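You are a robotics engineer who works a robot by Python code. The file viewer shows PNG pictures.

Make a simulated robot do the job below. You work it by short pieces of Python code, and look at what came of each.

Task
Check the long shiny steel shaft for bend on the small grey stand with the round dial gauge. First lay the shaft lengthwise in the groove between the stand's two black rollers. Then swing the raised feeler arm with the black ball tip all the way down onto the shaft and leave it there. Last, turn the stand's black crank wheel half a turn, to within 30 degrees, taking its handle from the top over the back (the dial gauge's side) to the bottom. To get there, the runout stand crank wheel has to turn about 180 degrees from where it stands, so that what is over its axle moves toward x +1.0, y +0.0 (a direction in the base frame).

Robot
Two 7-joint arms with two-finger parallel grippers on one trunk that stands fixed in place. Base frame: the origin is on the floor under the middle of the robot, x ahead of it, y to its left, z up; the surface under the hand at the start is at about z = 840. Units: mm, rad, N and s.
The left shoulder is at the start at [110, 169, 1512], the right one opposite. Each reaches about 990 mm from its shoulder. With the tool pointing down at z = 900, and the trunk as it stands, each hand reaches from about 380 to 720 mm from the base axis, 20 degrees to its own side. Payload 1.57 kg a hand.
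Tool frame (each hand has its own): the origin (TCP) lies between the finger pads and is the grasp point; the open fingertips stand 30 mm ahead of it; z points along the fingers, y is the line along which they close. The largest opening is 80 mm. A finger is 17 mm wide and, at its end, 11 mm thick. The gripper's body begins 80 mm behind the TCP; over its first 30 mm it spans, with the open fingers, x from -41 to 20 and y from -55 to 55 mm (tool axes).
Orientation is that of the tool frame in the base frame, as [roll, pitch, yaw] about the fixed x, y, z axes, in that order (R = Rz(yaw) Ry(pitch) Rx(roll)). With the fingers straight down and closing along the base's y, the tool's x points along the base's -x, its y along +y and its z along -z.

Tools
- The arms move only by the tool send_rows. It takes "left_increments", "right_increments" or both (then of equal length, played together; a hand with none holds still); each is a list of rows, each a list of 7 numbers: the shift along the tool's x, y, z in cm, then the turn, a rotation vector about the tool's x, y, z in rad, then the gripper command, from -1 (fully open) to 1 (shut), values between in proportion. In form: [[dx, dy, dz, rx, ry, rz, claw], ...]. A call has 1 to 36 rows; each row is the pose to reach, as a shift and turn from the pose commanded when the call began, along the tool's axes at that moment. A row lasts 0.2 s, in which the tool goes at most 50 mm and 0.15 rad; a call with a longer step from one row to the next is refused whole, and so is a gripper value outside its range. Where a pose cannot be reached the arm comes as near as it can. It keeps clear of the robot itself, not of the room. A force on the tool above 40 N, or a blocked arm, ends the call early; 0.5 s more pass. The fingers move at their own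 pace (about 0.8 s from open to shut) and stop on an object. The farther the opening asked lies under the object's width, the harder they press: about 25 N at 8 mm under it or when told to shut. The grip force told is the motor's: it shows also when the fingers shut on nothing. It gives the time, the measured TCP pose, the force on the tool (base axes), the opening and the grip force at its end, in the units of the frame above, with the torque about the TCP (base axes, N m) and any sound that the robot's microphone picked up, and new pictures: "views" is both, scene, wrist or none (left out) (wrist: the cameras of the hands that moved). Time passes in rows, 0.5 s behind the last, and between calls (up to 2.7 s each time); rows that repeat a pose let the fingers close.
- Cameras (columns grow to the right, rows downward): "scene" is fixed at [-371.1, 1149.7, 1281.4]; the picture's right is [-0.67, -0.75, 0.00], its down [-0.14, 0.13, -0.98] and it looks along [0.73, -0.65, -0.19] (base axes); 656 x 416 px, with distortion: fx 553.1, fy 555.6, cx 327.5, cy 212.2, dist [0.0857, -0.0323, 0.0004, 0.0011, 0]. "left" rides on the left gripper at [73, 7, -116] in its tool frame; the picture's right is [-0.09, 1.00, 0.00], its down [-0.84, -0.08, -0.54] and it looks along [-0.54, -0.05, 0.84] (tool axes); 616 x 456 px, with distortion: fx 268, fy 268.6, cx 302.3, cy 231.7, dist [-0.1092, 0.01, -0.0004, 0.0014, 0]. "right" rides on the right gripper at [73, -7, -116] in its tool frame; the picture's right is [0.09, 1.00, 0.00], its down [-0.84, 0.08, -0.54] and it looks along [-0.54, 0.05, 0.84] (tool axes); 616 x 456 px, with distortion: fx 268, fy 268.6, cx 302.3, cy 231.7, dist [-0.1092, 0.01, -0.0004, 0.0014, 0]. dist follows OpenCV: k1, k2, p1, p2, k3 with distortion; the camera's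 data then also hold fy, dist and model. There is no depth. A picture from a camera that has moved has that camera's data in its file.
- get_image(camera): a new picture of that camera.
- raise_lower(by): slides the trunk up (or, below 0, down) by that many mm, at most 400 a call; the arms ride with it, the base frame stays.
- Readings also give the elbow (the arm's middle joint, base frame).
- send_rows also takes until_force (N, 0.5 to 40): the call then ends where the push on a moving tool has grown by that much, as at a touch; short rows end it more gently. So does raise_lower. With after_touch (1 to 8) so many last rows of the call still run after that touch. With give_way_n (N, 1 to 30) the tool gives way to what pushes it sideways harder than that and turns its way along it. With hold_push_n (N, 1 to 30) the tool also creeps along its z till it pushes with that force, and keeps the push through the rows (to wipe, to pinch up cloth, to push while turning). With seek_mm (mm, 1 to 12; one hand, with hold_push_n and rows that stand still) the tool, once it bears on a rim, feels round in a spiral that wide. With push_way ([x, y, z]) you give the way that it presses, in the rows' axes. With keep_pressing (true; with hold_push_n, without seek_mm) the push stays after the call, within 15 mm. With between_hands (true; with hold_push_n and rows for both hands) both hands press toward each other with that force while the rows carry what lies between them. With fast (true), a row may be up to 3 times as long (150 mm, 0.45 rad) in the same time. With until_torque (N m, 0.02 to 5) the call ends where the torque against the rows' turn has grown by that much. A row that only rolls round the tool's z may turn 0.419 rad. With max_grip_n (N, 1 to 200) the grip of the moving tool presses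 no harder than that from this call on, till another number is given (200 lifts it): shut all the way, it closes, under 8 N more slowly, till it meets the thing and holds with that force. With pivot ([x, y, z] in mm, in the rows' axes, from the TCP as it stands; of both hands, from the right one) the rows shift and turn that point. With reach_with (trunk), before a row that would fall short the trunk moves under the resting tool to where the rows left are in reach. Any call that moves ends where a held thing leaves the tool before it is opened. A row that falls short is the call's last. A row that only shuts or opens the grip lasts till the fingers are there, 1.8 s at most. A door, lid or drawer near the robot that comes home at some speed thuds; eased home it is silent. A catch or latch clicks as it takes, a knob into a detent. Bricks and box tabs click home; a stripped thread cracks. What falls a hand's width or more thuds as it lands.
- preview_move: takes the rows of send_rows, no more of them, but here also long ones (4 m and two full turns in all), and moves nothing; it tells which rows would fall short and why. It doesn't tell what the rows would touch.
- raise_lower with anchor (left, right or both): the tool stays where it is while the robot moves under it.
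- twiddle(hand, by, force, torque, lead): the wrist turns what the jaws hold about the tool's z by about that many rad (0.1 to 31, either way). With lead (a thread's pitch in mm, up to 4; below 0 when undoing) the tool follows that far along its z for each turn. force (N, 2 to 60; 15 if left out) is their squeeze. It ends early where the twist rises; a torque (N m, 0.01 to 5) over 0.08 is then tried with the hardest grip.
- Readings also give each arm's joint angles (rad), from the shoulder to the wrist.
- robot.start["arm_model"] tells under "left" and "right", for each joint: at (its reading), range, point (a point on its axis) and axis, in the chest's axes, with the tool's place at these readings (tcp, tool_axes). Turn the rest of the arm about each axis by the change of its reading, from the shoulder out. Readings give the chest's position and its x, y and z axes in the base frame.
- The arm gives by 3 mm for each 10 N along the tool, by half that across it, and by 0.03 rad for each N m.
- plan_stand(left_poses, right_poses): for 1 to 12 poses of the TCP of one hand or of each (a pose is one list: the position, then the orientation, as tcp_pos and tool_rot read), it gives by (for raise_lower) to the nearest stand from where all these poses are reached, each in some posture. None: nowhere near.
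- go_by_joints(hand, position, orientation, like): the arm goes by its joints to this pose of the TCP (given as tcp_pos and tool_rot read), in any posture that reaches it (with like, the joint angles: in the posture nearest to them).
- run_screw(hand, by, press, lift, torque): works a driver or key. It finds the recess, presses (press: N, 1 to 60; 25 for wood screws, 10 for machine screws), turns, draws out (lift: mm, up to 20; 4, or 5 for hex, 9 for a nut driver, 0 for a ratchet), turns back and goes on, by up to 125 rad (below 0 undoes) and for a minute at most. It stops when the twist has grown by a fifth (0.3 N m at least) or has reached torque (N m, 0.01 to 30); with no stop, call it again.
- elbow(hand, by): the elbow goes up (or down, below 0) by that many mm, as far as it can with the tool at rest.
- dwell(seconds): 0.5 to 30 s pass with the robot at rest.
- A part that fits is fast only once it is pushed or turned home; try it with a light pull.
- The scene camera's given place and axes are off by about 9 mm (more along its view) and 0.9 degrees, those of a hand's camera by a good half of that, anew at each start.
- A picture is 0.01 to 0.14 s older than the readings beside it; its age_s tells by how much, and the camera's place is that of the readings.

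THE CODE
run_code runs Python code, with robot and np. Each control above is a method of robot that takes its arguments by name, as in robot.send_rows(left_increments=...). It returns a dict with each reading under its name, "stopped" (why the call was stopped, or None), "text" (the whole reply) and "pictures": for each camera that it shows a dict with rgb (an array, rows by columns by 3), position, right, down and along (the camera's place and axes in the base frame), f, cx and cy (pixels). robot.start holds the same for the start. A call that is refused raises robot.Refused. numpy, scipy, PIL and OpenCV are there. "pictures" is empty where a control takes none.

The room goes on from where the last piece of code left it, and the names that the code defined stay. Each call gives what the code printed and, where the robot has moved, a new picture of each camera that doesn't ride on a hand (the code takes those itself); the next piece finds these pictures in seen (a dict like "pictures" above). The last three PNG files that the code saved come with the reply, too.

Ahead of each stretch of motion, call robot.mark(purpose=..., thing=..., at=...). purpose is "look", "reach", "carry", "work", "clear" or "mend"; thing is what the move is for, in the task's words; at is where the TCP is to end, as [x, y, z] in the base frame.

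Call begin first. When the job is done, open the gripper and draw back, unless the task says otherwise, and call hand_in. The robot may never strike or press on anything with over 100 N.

Request:
begin()

```text
The code runs in /workdir/runs/start0.
time_s: 0.0
left_tcp_pos: [638.9, 317.6, 1244.1]
left_tool_rot: [3.14, -0.001, 3.141]
left_wrist_force: [0.9, 0.1, 0.3]
left_wrist_torque: [-0.02, 0.0, -0.02]
left_width: 79.8
left_gripper_force: 0.0
left_joint angles: [1.089, 0.63, -0.51, 0.089, 0.309, -0.691, 0.061]
left_elbow: [442.3, 330.9, 1462.0]
right_tcp_pos: [672.4, -229.4, 1250.1]
right_tool_rot: [-3.141, -0.001, -3.141]
right_wrist_force: [-0.2, 0.4, -0.2]
right_wrist_torque: [0.02, -0.02, 0.0]
right_width: 80.0
right_gripper_force: 0.1
right_joint angles: [0.777, 0.628, -0.419, 0.079, 0.265, -0.693, 0.168]
right_elbow: [481.5, -265.7, 1469.3]
trunk travel left (down, up): [-825.0, 65.0]
chest position: [5.3, -0.1, 1425.8]
chest axes: [[1.0, 0.0, -0.0033], [0.0, 1.0, -0.0003], [0.0033, 0.0003, 1.0]]
at 0 s; pictures: scene
```

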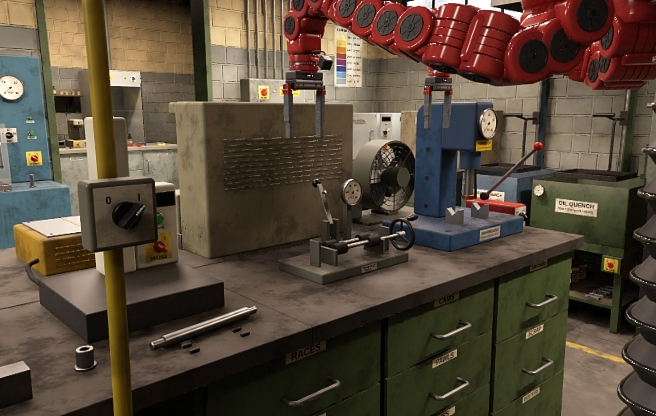

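```python
from PIL import Image
import cv2, json
print({k:v for k,v in robot.start.items() if k not in('pictures','text')})
P0={}
for c in ['scene','left','right']:
    r=robot.get_image(camera=c)
    p=r['pictures'][c]; P0[c]=p
    print(c,{k:v for k,v in p.items() if k!='rgb'})
    im=Image.fromarray(p['rgb']); im=im.resize((im.width*2,im.height*2),Image.LANCZOS); im.save(c+'0.png')
```

```text
{'stopped': None, 'time_s': 0.0, 'left_tcp_pos': [638.9, 317.6, 1244.1], 'left_tool_rot': [3.14, -0.001, 3.141], 'left_wrist_force': [0.9, 0.1, 0.3], 'left_wrist_torque': [-0.02, 0.0, -0.02], 'left_width': 79.8, 'left_gripper_force': 0.0, 'left_joint angles': [1.089, 0.63, -0.51, 0.089, 0.309, -0.691, 0.061], 'left_elbow': [442.3, 330.9, 1462.0], 'right_tcp_pos': [672.4, -229.4, 1250.1], 'right_tool_rot': [-3.141, -0.001, -3.141], 'right_wrist_force': [-0.2, 0.4, -0.2], 'right_wrist_torque': [0.02, -0.02, 0.0], 'right_width': 80.0, 'right_gripper_force': 0.1, 'right_joint angles': [0.777, 0.628, -0.419, 0.079, 0.265, -0.693, 0.168], 'right_elbow': [481.5, -265.7, 1469.3], 'trunk travel left (down, up)': [-825.0, 65.0], 'chest position': [5.3, -0.1, 1425.8], 'chest axes': [[1.0, 0.0, -0.0033], [0.0, 1.0, -0.0003], [0.0033, 0.0003, 1.0]], 'arm_model': {'left': {'at': [1.08891, 0.62937, -0.50946, 0.08936, 0.30857, -0.69167, 0.06056], 'range': [[-2.46091, 2.46091], [-0.41888, 0.64577], [-0.62832, 0.62832], [-0.29671, 0.64577], [-2.86234, 2.86234], [-0.68068, 0.68068], [-3.00197, 3.00197]], 'point': [[105.0, 169.0, 86.0], [146.6, 247.6, -63.1], [218.8, 325.4, -29.2], [438.0, 327.5, 37.7], [488.2, 324.5, 65.8], [629.1, 316.0, 37.9], [629.5, 316.0, -22.1]], 'axis': [[-0.0033, -0.0003, 1.0], [2.6583, -1.3904, 0.0085], [-0.2954, -0.5531, 1.8992], [0.3619, -3.8395, -1.0619], [-0.8711, 0.0529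, -0.4883], [-0.1813, -2.9945, -0.0012], [-0.0058, -0.0001, 1.0]], 'slides': [False, False, False, False, False, False, False], 'tcp': [630.4, 316.0, -177.1], 'tool_axes': [[-1.0, -0.0001, -0.0058], [-0.0001, 1.0, 0.0001], [0.0058, 0.0001, -1.0]]}, 'right': {'at': [0.7765, 0.62779, -0.41853, 0.07819, 0.26529, -0.6929, 0.16773], 'range': [[-2.46091, 2.46091], [-0.41888, 0.64577], [-0.62832, 0.62832], [-0.29671, 0.64577], [-2.86234, 2.86234], [-0.68068, 0.68068], [-3.00197, 3.00197]], 'point': [[105.0, -169.8, 85.9], [168.6, -231.8, -63.4], [259.7, -288.6, -29.2], [475.8, -263.8, 44.0], [525.2, -255.4, 72.3], [664.4, -231.9, 44.8], [664.8, -231.8, -15.2]], 'axis': [[0.0033, 0.0003, -1.0], [-2.1022, -2.1402, -0.0075], [0.4453, -0.4307, -1.9016], [0.1362, -3.8919, 0.9135], [0.8586, 0.1454, 0.4916], [0.501, -2.9579, 0.0], [0.0061, 0.001, -1.0]], 'slides': [False, False, False, False, False, False, False], 'tcp': [665.7, -231.6, -170.2], 'tool_axes': [[-1.0, 0.0, -0.0061], [0.0, 1.0, 0.001], [0.0061, 0.001, -1.0]]}}}
scene {'position': array([-371.1, 1149.7, 1281.4]), 'right': array([-0.6653, -0.7466,  0.    ]), 'down': array([-0.1409,  0.1256, -0.982 ]), 'along': array([ 0.7331, -0.6534, -0.1888]), 'f': 553.1, 'cx': 327.5, 'cy': 212.2, 'fy': 555.6, 'dist': array([ 0.0857, -0.0323,  0.0004,  0.0011,  0.    ]), 'model': 'radial', 'age_s': 0.08}
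left {'position': array([ 566.5,  322.9, 1359.9]), 'right': array([ 9.050e-02,  9.959e-01, -2.000e-04]), 'down': array([ 0.8378, -0.0761,  0.5407]), 'along': array([ 0.5385, -0.0491, -0.8412]), 'f': 268.0, 'cx': 302.3, 'cy': 231.7, 'fy': 268.6, 'dist': array([-0.1092,  0.01  , -0.0004,  0.0014,  0.    ]), 'model': 'radial', 'age_s': 0.033}
right {'position': array([ 599.9, -236.6, 1366.4]), 'right': array([-0.0919,  0.9957,  0.0012]), 'down': array([0.8374, 0.0766, 0.5412]), 'along': array([ 0.5388,  0.0508, -0.8409]), 'f': 268.0, 'cx': 302.3, 'cy': 231.7, 'fy': 268.6, 'dist': array([-0.1092,  0.01  , -0.0004,  0.0014,  0.    ]), 'model': 'radial', 'age_s': 0.022}
at 0 s; pictures: scene0.png, left0.png, right0.png
```

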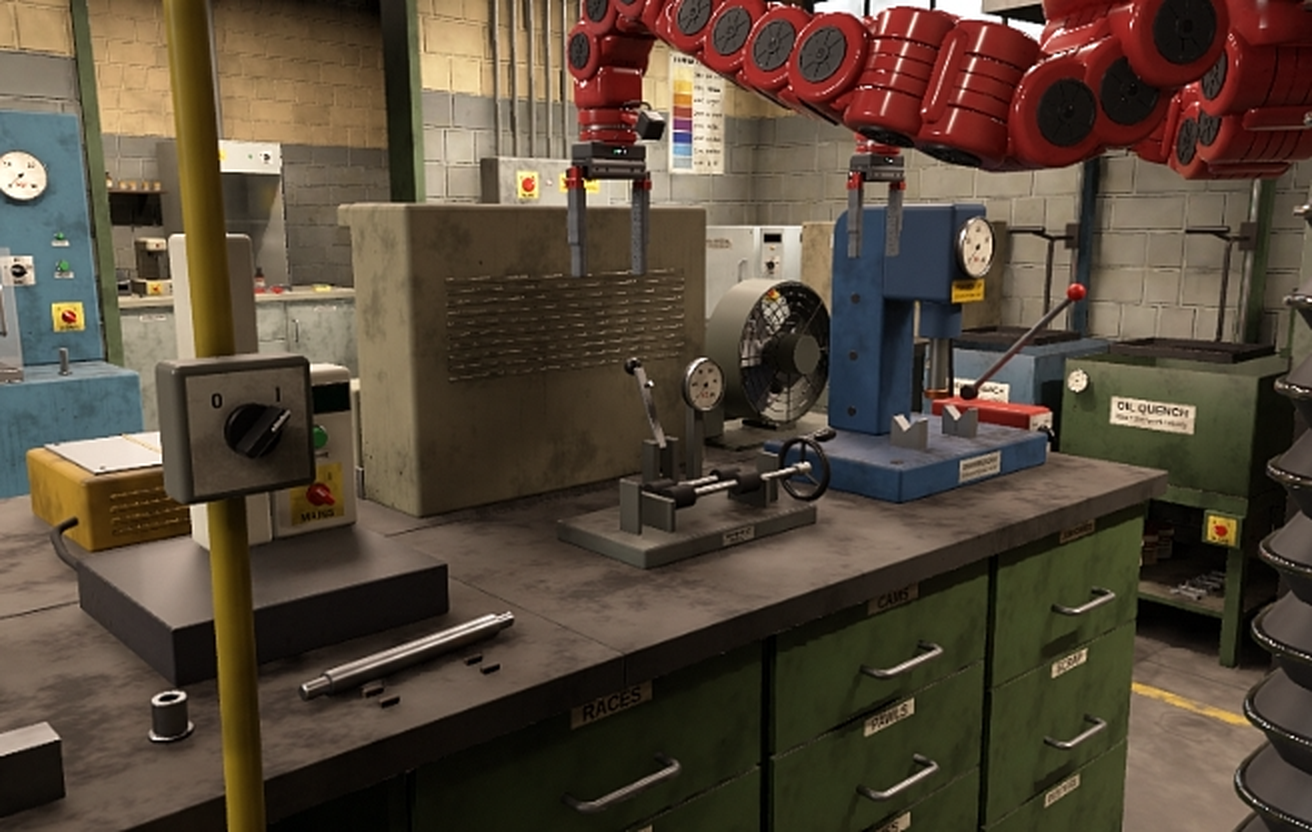

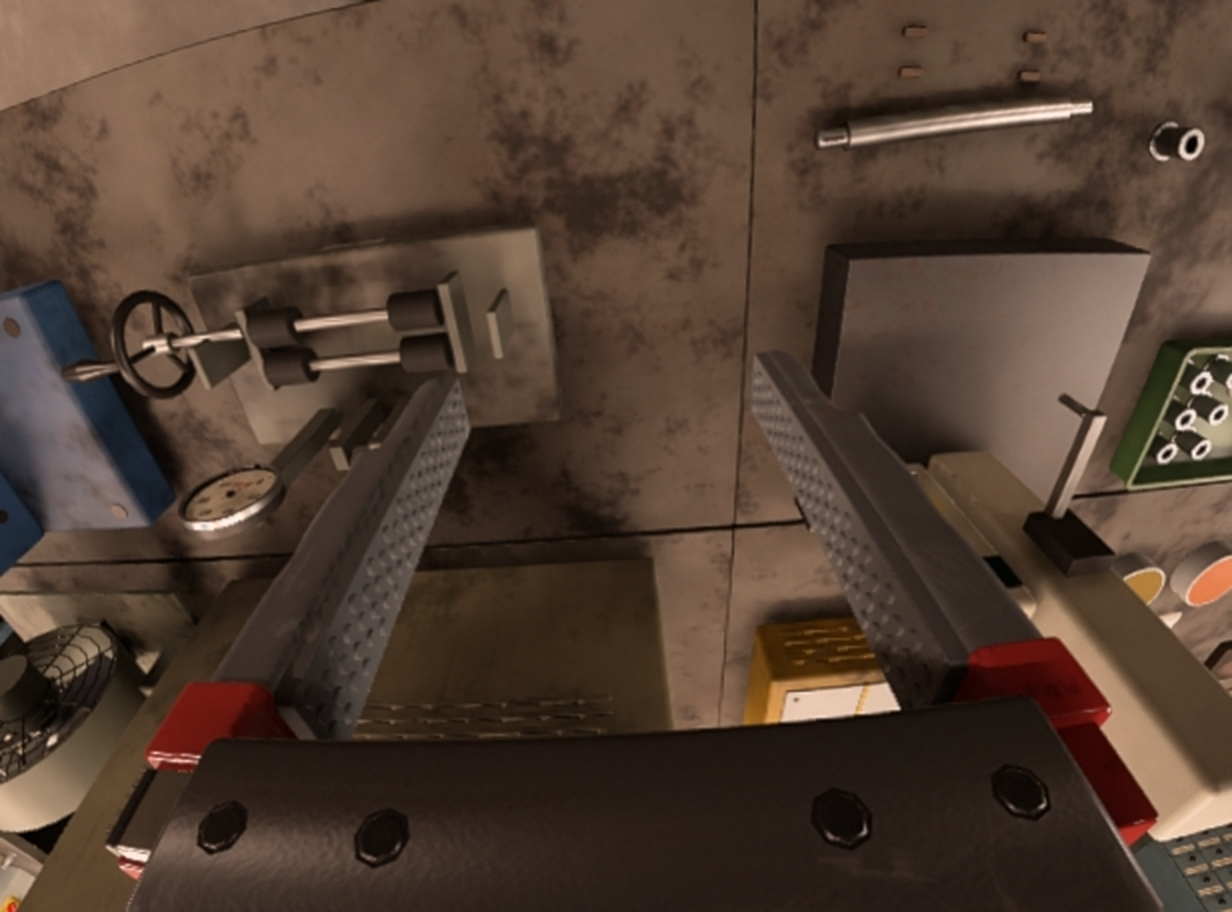

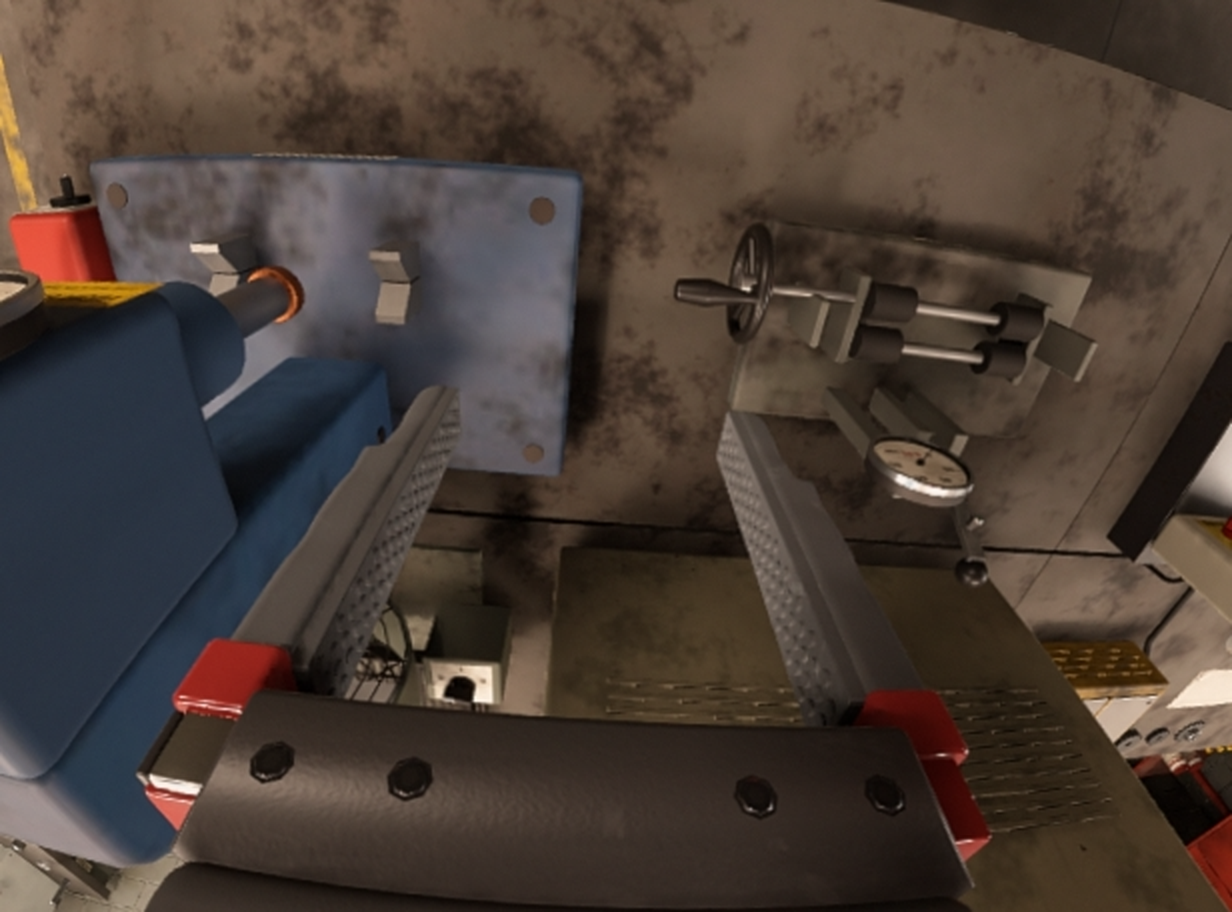

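```python
from PIL import ImageDraw
from scipy.spatial.transform import Rotation as Rot
from scipy.optimize import least_squares
def crop(p,box,s,name,gamma=1.0,marks=None,step=10):
    a=(255*(p['rgb']/255.)**gamma).astype(np.uint8)
    x0,y0,x1,y1=box
    im=Image.fromarray(a).crop(box).resize(((x1-x0)*s,(y1-y0)*s),Image.BICUBIC)
    d=ImageDraw.Draw(im)
    for x in range((x0//step+1)*step,x1,step):
        X=(x-x0+.5)*s; d.line([X,0,X,6],fill='yellow'); d.text((X-8,7),str(x),fill='yellow')
    for y in range((y0//step+1)*step,y1,step):
        Y=(y-y0+.5)*s; d.line([0,Y,6,Y],fill='yellow'); d.text((8,Y-5),str(y),fill='yellow')
    if marks is not None:
        for m in marks:
            X=(m[0]-x0+.5)*s;Y=(m[1]-y0+.5)*s
            d.ellipse([X-2,Y-2,X+2,Y+2],fill='lime')
    im.save(name)
def K(p): return np.array([[p['f'],0,p['cx']],[0,p['fy'],p['cy']],[0,0,1.]])
def Rc(p): return np.array([p['right'],p['down'],p['along']])
def ray(p,u,v):
    q=cv2.undistortPointsIter(np.array([[[u,v]]],float),K(p),np.array(p['dist']),None,None,(3,100,1e-9))[0,0]
    d=Rc(p).T@np.array([q[0],q[1],1]); return np.array(p['position'],float),d/np.linalg.norm(d)
def proj(p,X):
    X=np.atleast_2d(X).astype(float); c=(X-p['position'])@Rc(p).T
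    return cv2.projectPoints(c,np.zeros(3),np.zeros(3),K(p),np.array(p['dist']))[0][:,0]
def onz(p,u,v,z):
    o,d=ray(p,u,v); return o+d*(z-o[2])/d[2]
def tri(*obs):
    A=np.zeros((3,3));b=np.zeros(3)
    for p,u,v in obs:
        o,d=ray(p,u,v);M=np.eye(3)-np.outer(d,d);A+=M;b+=M@o
    X=np.linalg.solve(A,b)
    return X.round(1),[ (proj(p,X)[0]-[u,v]).round(1) for p,u,v in obs]
def avgimg(c,n=6):
    ps=[robot.get_image(camera=c)['pictures'][c] for i in range(n)]
    p=dict(ps[-1]); p['rgb']=np.mean([q['rgb'] for q in ps],0).astype(np.uint8); return p
crop(P0['scene'],(270,165,430,295),8,'a.png',0.7)
crop(P0['left'],(20,100,290,280),5,'b.png',0.7)
crop(P0['right'],(325,100,565,305),5,'c.png',0.7)
```

```text
at 0 s; pictures: a.png, b.png, c.png
```

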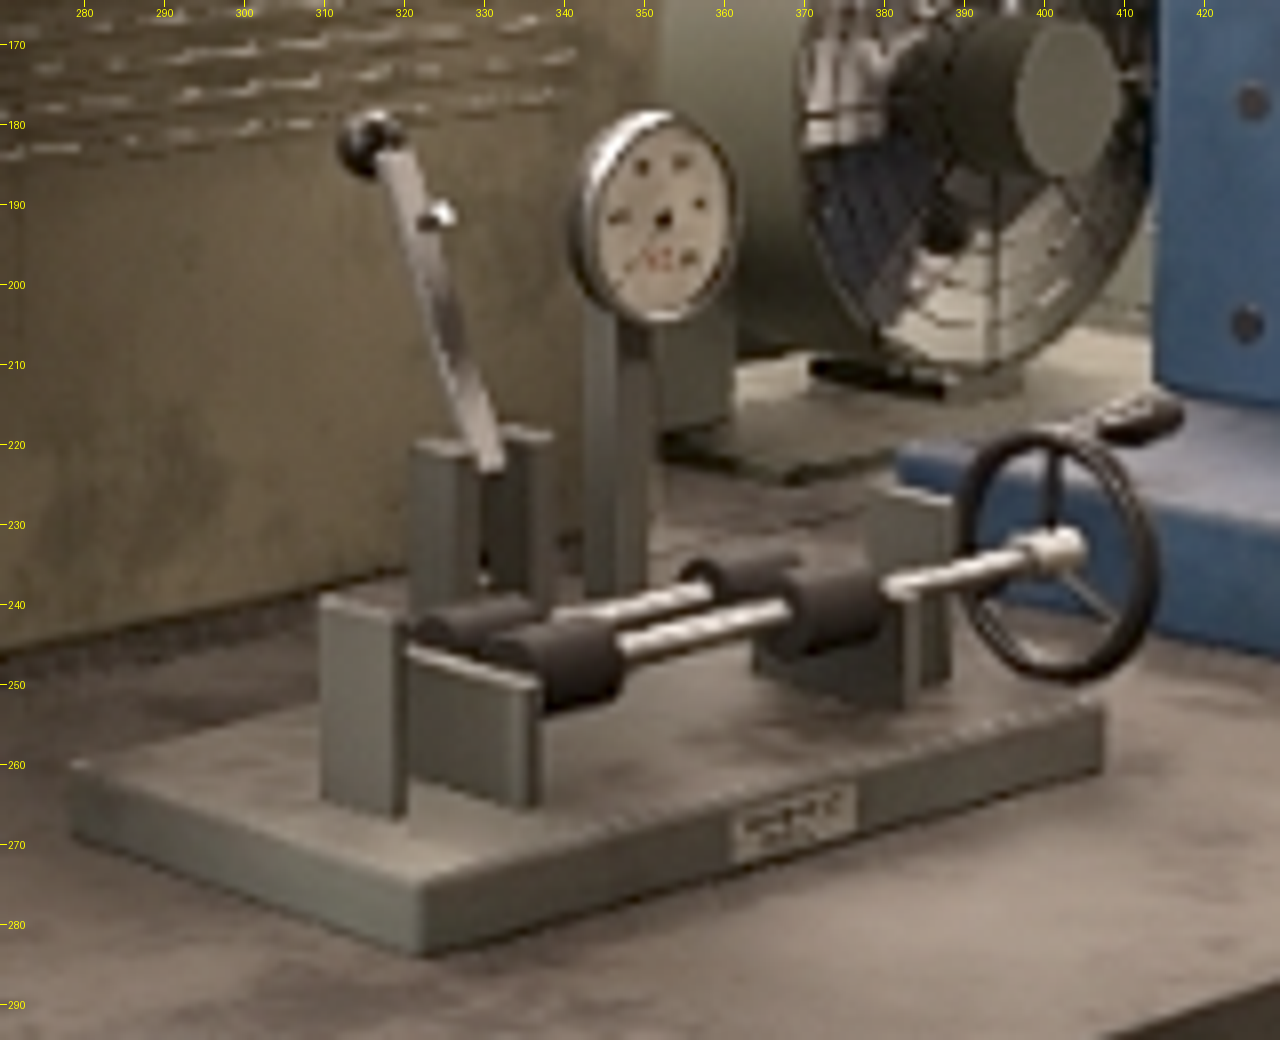

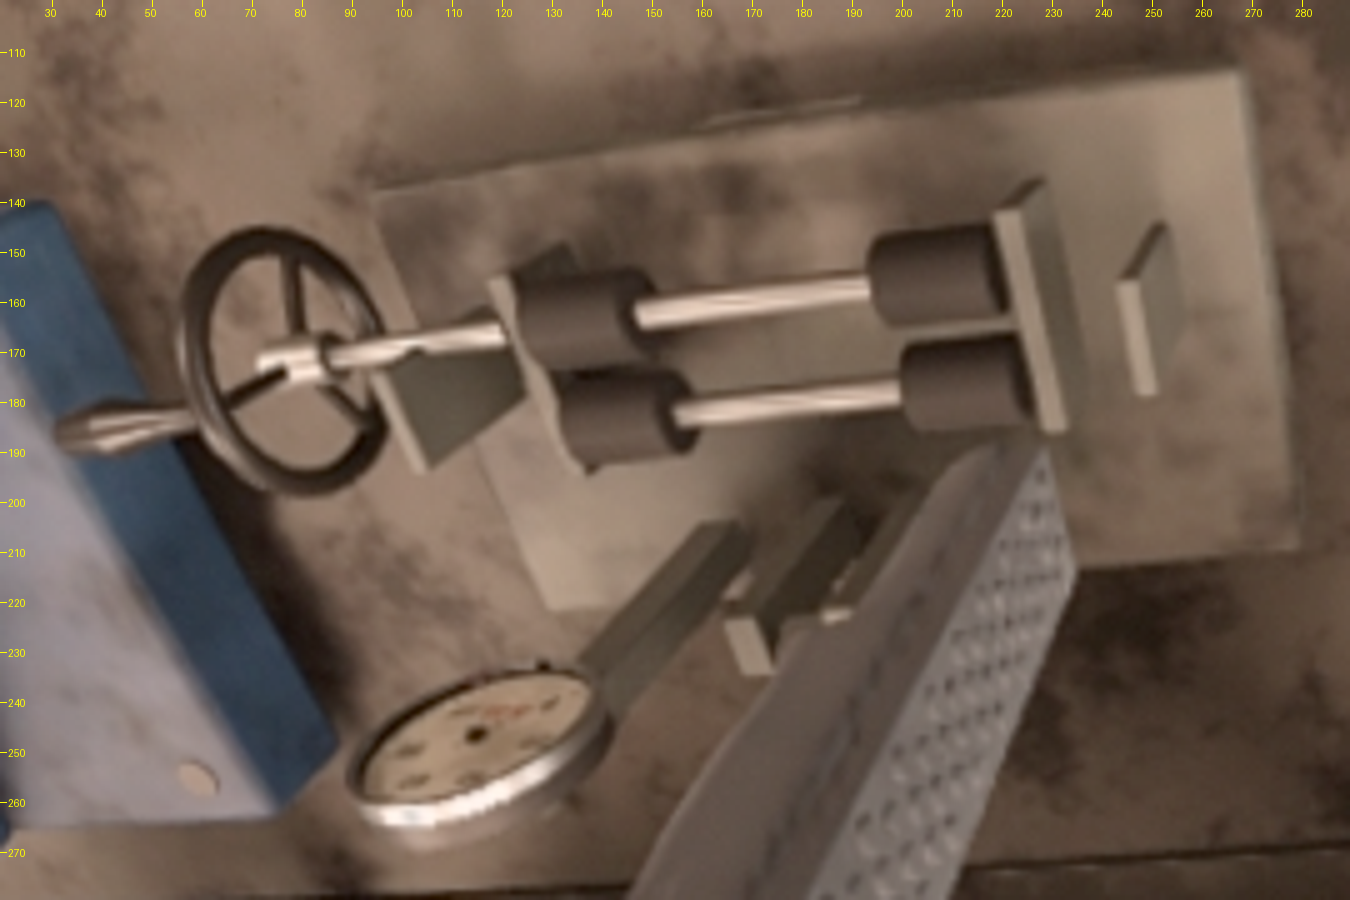

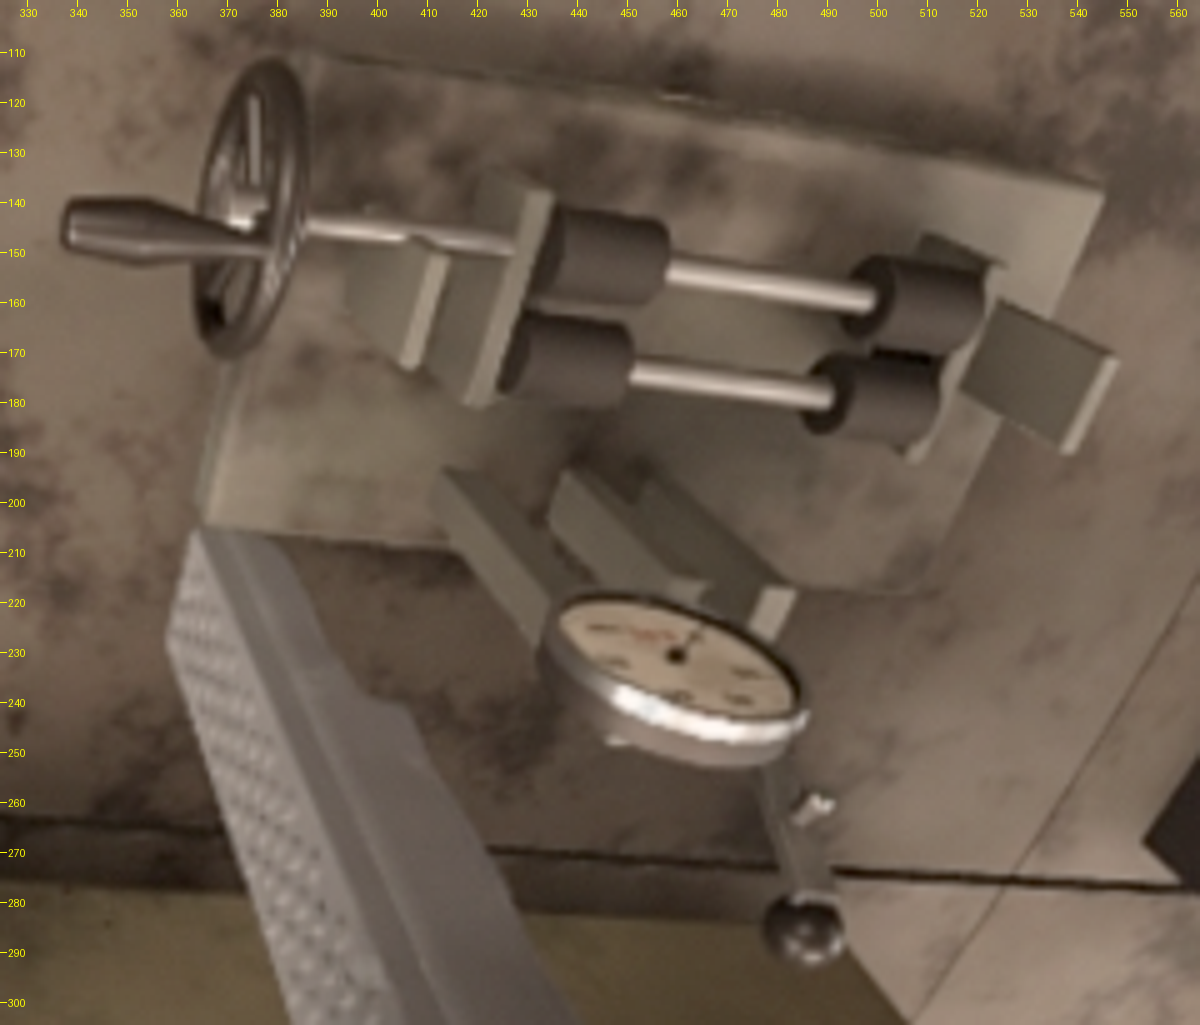

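```python
S,L,R=P0['scene'],P0['left'],P0['right']
def s_(x,y): return (S,270+x/8-.5,165+y/8-.5)
def l_(x,y): return (L,20+x/5-.5,100+y/5-.5)
def r_(x,y): return (R,325+x/5-.5,100+y/5-.5)
pts={
'base front left':[s_(422,884),l_(1242,70),r_(1104,194)],
'base back left':[s_(72,765),l_(1299,547),r_(925,595)],
'base front right':[s_(1104,704),l_(373,194)],
'dial':[s_(664,218),l_(477,734),r_(677,655)],
'ball':[s_(371,146),r_(805,930)],
'tip':[s_(443,213),r_(822,803)],
'stopL front top':[s_(398,618),l_(1128,283),r_(1111,359)],
'stopL back top':[s_(326,597),l_(1148,394),r_(1068,452)],
'stopR back top':[s_(875,486),l_(422,471),r_(409,368)],
'stopR front top':[s_(955,500),r_(438,255)],
'handle end':[s_(1176,410),l_(58,434),r_(64,224)],
'hub':[s_(1058,548),l_(295,362),r_(245,208)],
'frontrollerL inner':[s_(620,652),l_(870,288),r_(876,298)],
'frontrollerR inner':[s_(785,611),l_(640,316),r_(668,268)],
'backrollerL inner':[l_(900,391),r_(832,394)],
'backrollerR inner':[s_(706,590),l_(677,413),r_(630,371)],
'plateL front top':[s_(533,684),l_(1006,212),r_(997,267)],
'plateL back top':[l_(1056,431),r_(915,461)],
'plateR front top':[l_(500,278),r_(541,192)],
'plateR back top':[l_(580,472),r_(473,405)],
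}
for k,v in pts.items(): print(k,*tri(*v), '| LR', tri(*[o for o in v if o[0] is not S])[0] if sum(o[0] is not S for o in v)==2 else '')
crop(S,(135,290,275,365),8,'a.png',0.7)
crop(L,(395,0,565,100),7,'b.png',0.7)
```

```text
base front left [646.1 258.4 860.8] [array([ 0.8, -0.5]), array([2.4, 6.3]), array([ 0.9, -5.2])] | LR [645.2 256.3 864.8]
base back left [832.1 257.2 863.7] [array([ 0.9, -1.6]), array([3.4, 3.4]), array([-1.9, -4.3])] | LR [827.2 252.5 875.2]
base front right [639.1 -77.2 865.2] [array([ 3.5, -1.7]), array([6.1, 2.1])] | LR 
dial [ 780.4   15.5 1037.8] [array([ 2.4, -1.9]), array([6.8, 3.3]), array([-1.2, -3.8])] | LR [ 775.4   11.4 1045.6]
ball [ 870.6   92.2 1059.7] [array([-0.7, -1. ]), array([-1.2, -2.1])] | LR 
tip [ 832.5   91.  1039.3] [array([-0.9, -1.1]), array([-1.4, -2.4])] | LR 
stopL front top [696.4 222.6 932.7] [array([ 1.4, -0.7]), array([3.6, 5.6]), array([-0. , -4.5])] | LR [694.3 219.5 937.8]
stopL back top [733.9 222.4 933.5] [array([ 1.3, -0.9]), array([3.5, 4.8]), array([-0.6, -4.3])] | LR [731.4 219.1 939.5]
stopR back top [732.6 -48.7 936.2] [array([ 2.2, -2. ]), array([6.8, 4.6]), array([-0.7, -5.1])] | LR [728.1 -51.3 946.9]
stopR front top [701.4 -45.8 931.4] [array([-0.7, -0.3]), array([-0.6, -1.3])] | LR 
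handle end [ 692.  -175.4  956.7] [array([ 2.7, -2.7]), array([8.9, 4.5]), array([-0.4, -5.8])] | LR [ 687.1 -176.2  970.4]
hub [ 692.7 -107.3  909.3] [array([ 2.3, -1.6]), array([6.3, 4.7]), array([ 0.1, -4.7])] | LR [ 689.1 -109.2  918.5]
frontrollerL inner [692.5 128.6 910.2] [array([ 0.5, -2.1]), array([4.6, 4. ]), array([-1.7, -5.6])] | LR [690.7 126.4 920.5]
frontrollerR inner [692.9  43.7 911.3] [array([ 1.4, -2.3]), array([6.2, 4.4]), array([-1.4, -5.6])] | LR [690.1  41.2 922.8]
backrollerL inner [728.4 125.8 919.6] [array([0.9, 4.8]), array([ 0.8, -4.6])] | LR [728.4 125.8 919.6]
backrollerR inner [731.2  43.8 911.4] [array([ 1.7, -2. ]), array([5.9, 4.6]), array([-1.2, -5.4])] | LR [727.4  40.9 922.4]
plateL front top [675.6 180.3 907.3] [array([ 1.7, -0.7]), array([4. , 5.9]), array([ 0.3, -4.7])] | LR [673.5 177.1 912.8]
plateL back top [751.1 177.1 915.7] [array([0.7, 4.8]), array([ 0.7, -4.5])] | LR [751.1 177.1 915.7]
plateR front top [671.5  -9.9 917.6] [array([1.6, 5.5]), array([ 1.1, -5.9])] | LR [671.5  -9.9 917.6]
plateR back top [747.9 -10.9 917.7] [array([1.1, 5.3]), array([ 0.7, -5.6])] | LR [747.9 -10.9 917.7]
at 0 s; pictures: a.png, b.png
```

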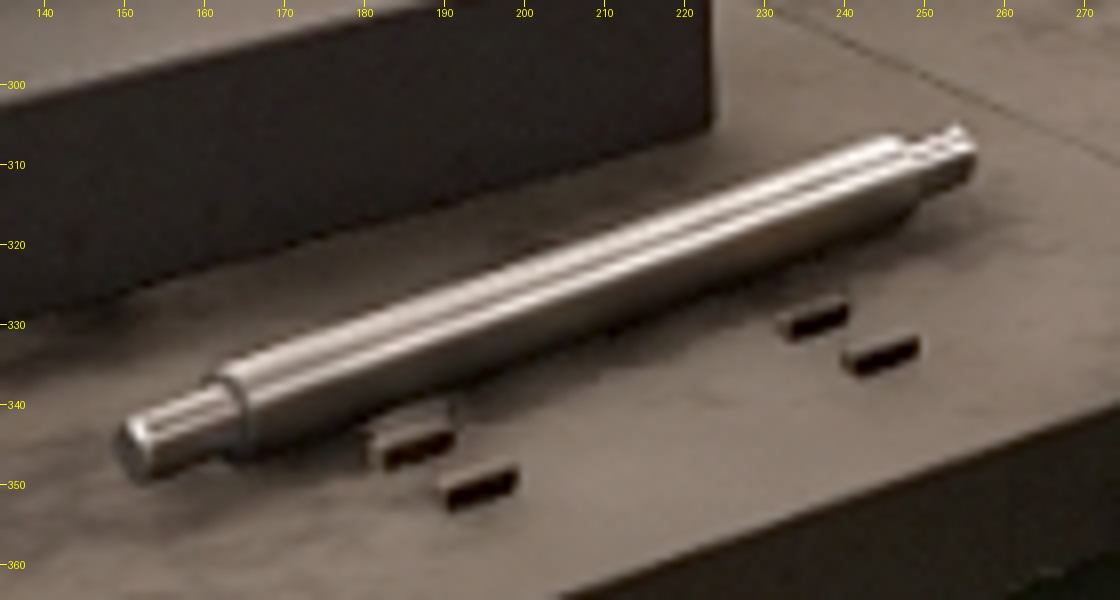

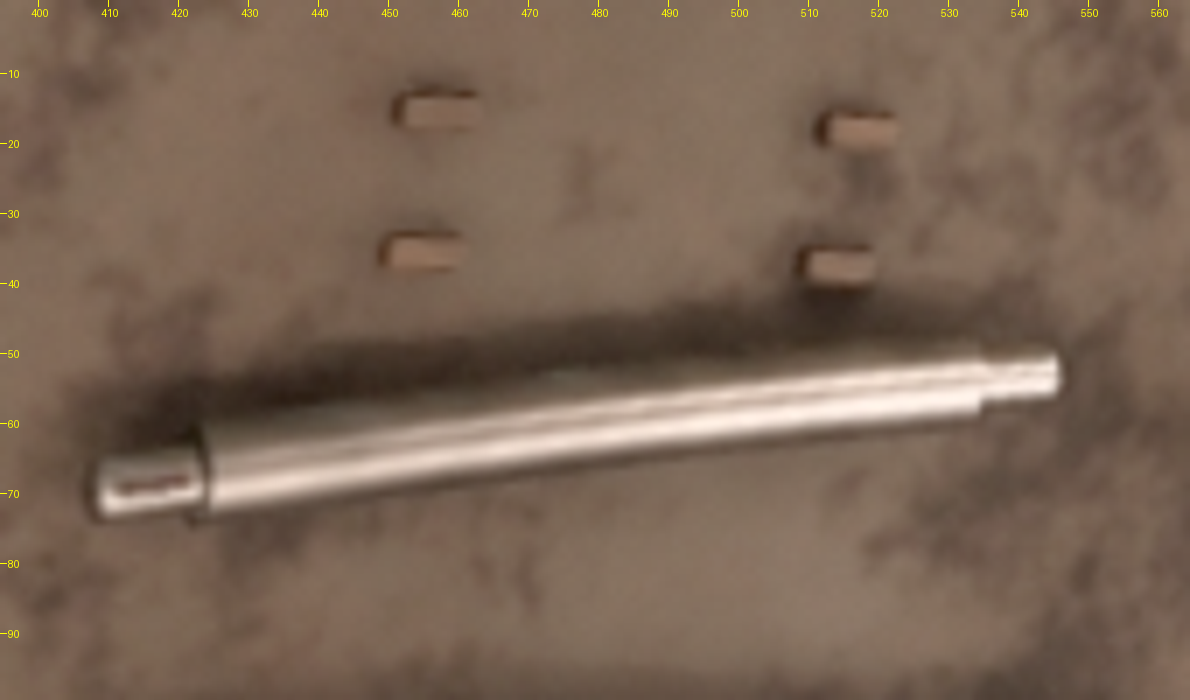

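```python
def toolT(r,h):
    return np.array(r[h+'_tcp_pos'],float),Rot.from_euler('xyz',r[h+'_tool_rot']).as_matrix()
st=robot.start
for h,p,n in(('left',L,'a.png'),('right',R,'b.png')):
    t,Rm=toolT(st,h)
    pp=np.array([[x,y,z] for x in(-8.5,8.5) for y in(-51,-40,40,51) for z in (30,)]+[[x,y,z] for x in(-8.5,8.5) for y in(-40,40) for z in (0,-30,-50)])
    m=proj(p,t+pp@Rm.T)
    print(h,m[:8].round(1), (Rm.T@(p['position']-t)).round(1),(Rc(p)@Rm).round(4))
    crop(p,(140,160,460,370),4,n,0.7,m)
```

```text
left [[225.9 220.9]
 [242.7 219.5]
 [370.2 209.5]
 [387.9 208.2]
 [219.3 196.7]
 [236.9 195.1]
 [371.4 183.9]
 [390.  182.5]] [  72.5    5.4 -115.7] [[-0.0899  0.996   0.0017]
 [-0.8373 -0.0747 -0.5417]
 [-0.5394 -0.0501  0.8406]]
right [[219.8 208. ]
 [237.4 209.3]
 [364.4 219.4]
 [381.1 220.8]
 [217.9 182.4]
 [236.4 183.8]
 [370.4 195. ]
 [387.9 196.6]] [  72.6   -7.2 -116.2] [[ 0.0913  0.9958 -0.0017]
 [-0.8369  0.0758 -0.5421]
 [-0.5397  0.051   0.8403]]
at 0 s; pictures: a.png, b.png
```

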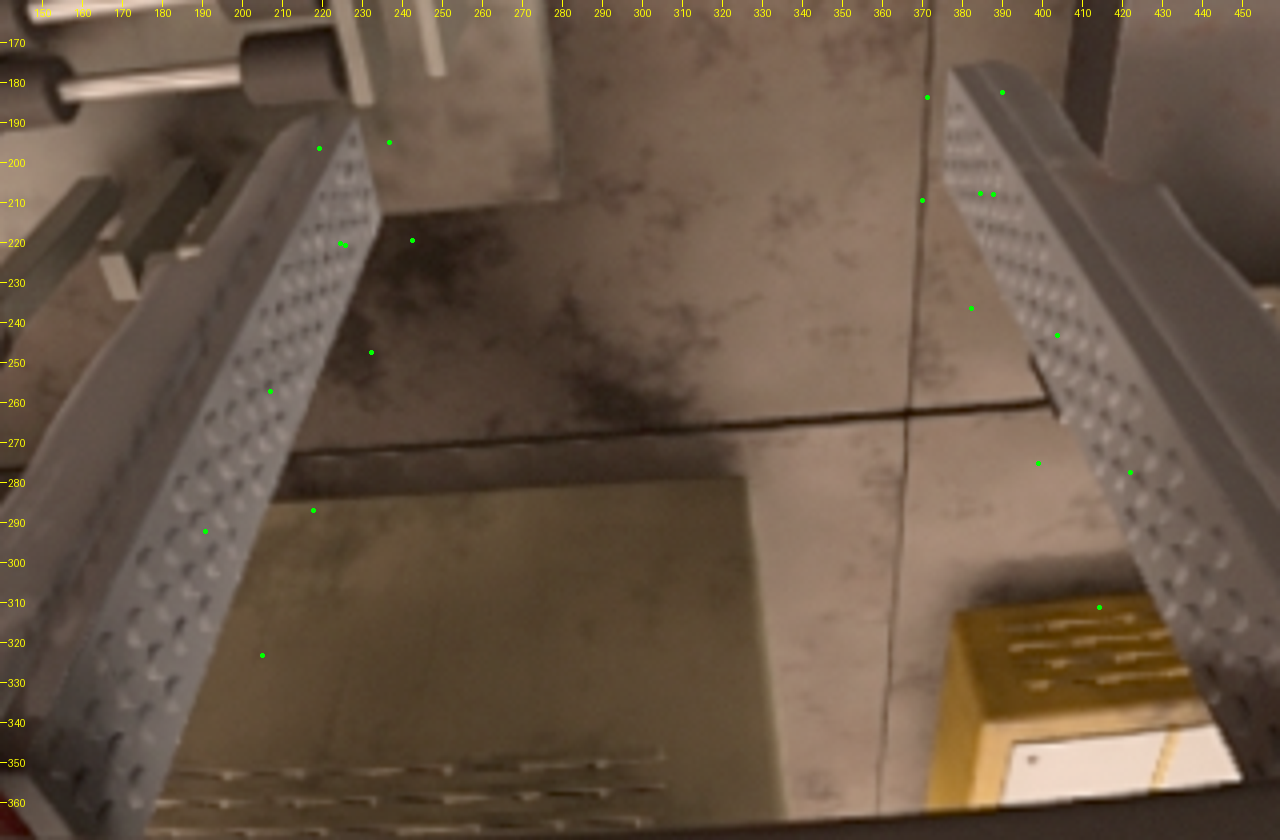

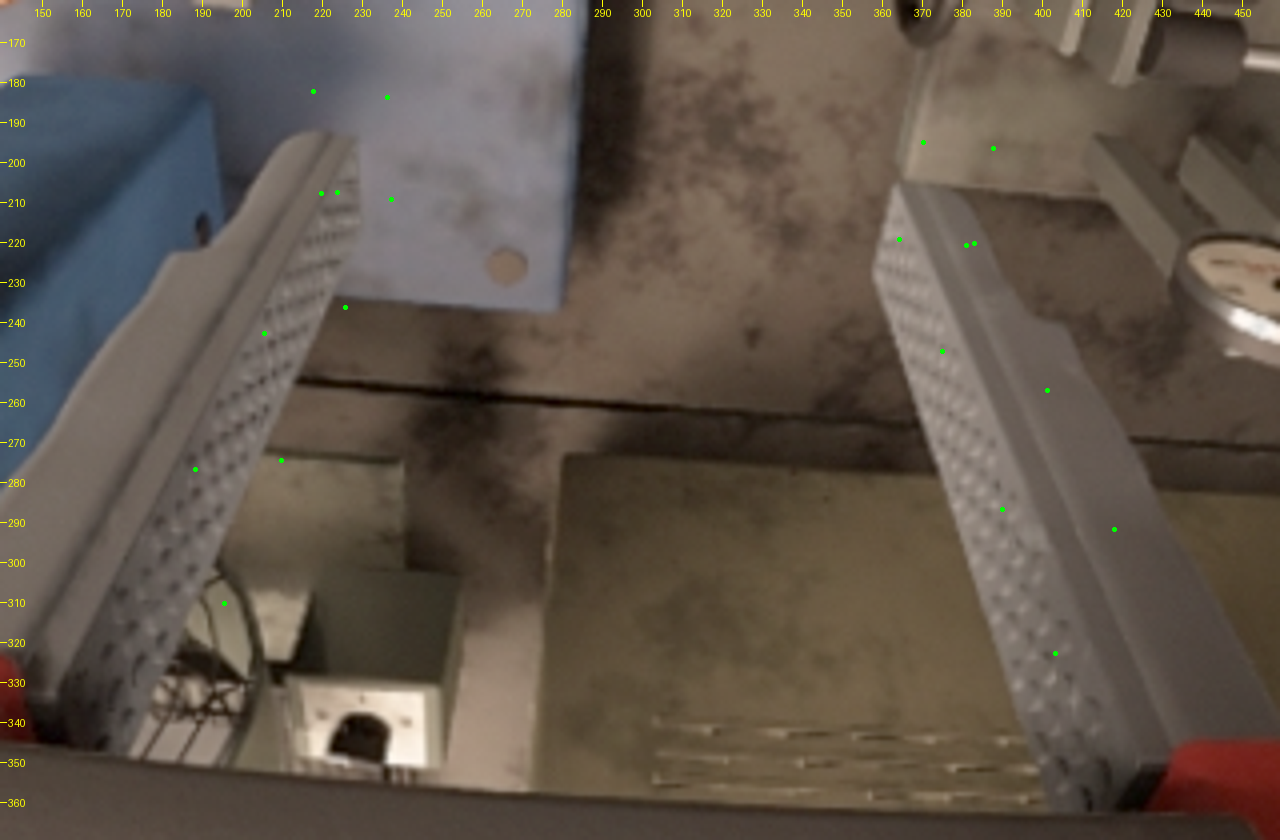

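```python
crop(S,(270,60,470,150),7,'a.png',0.7)
crop(L,(50,300,600,456),3,'b.png',0.6,step=20)
crop(R,(50,300,600,456),3,'c.png',0.6,step=20)
```

```text
at 0 s; pictures: a.png, b.png, c.png
```

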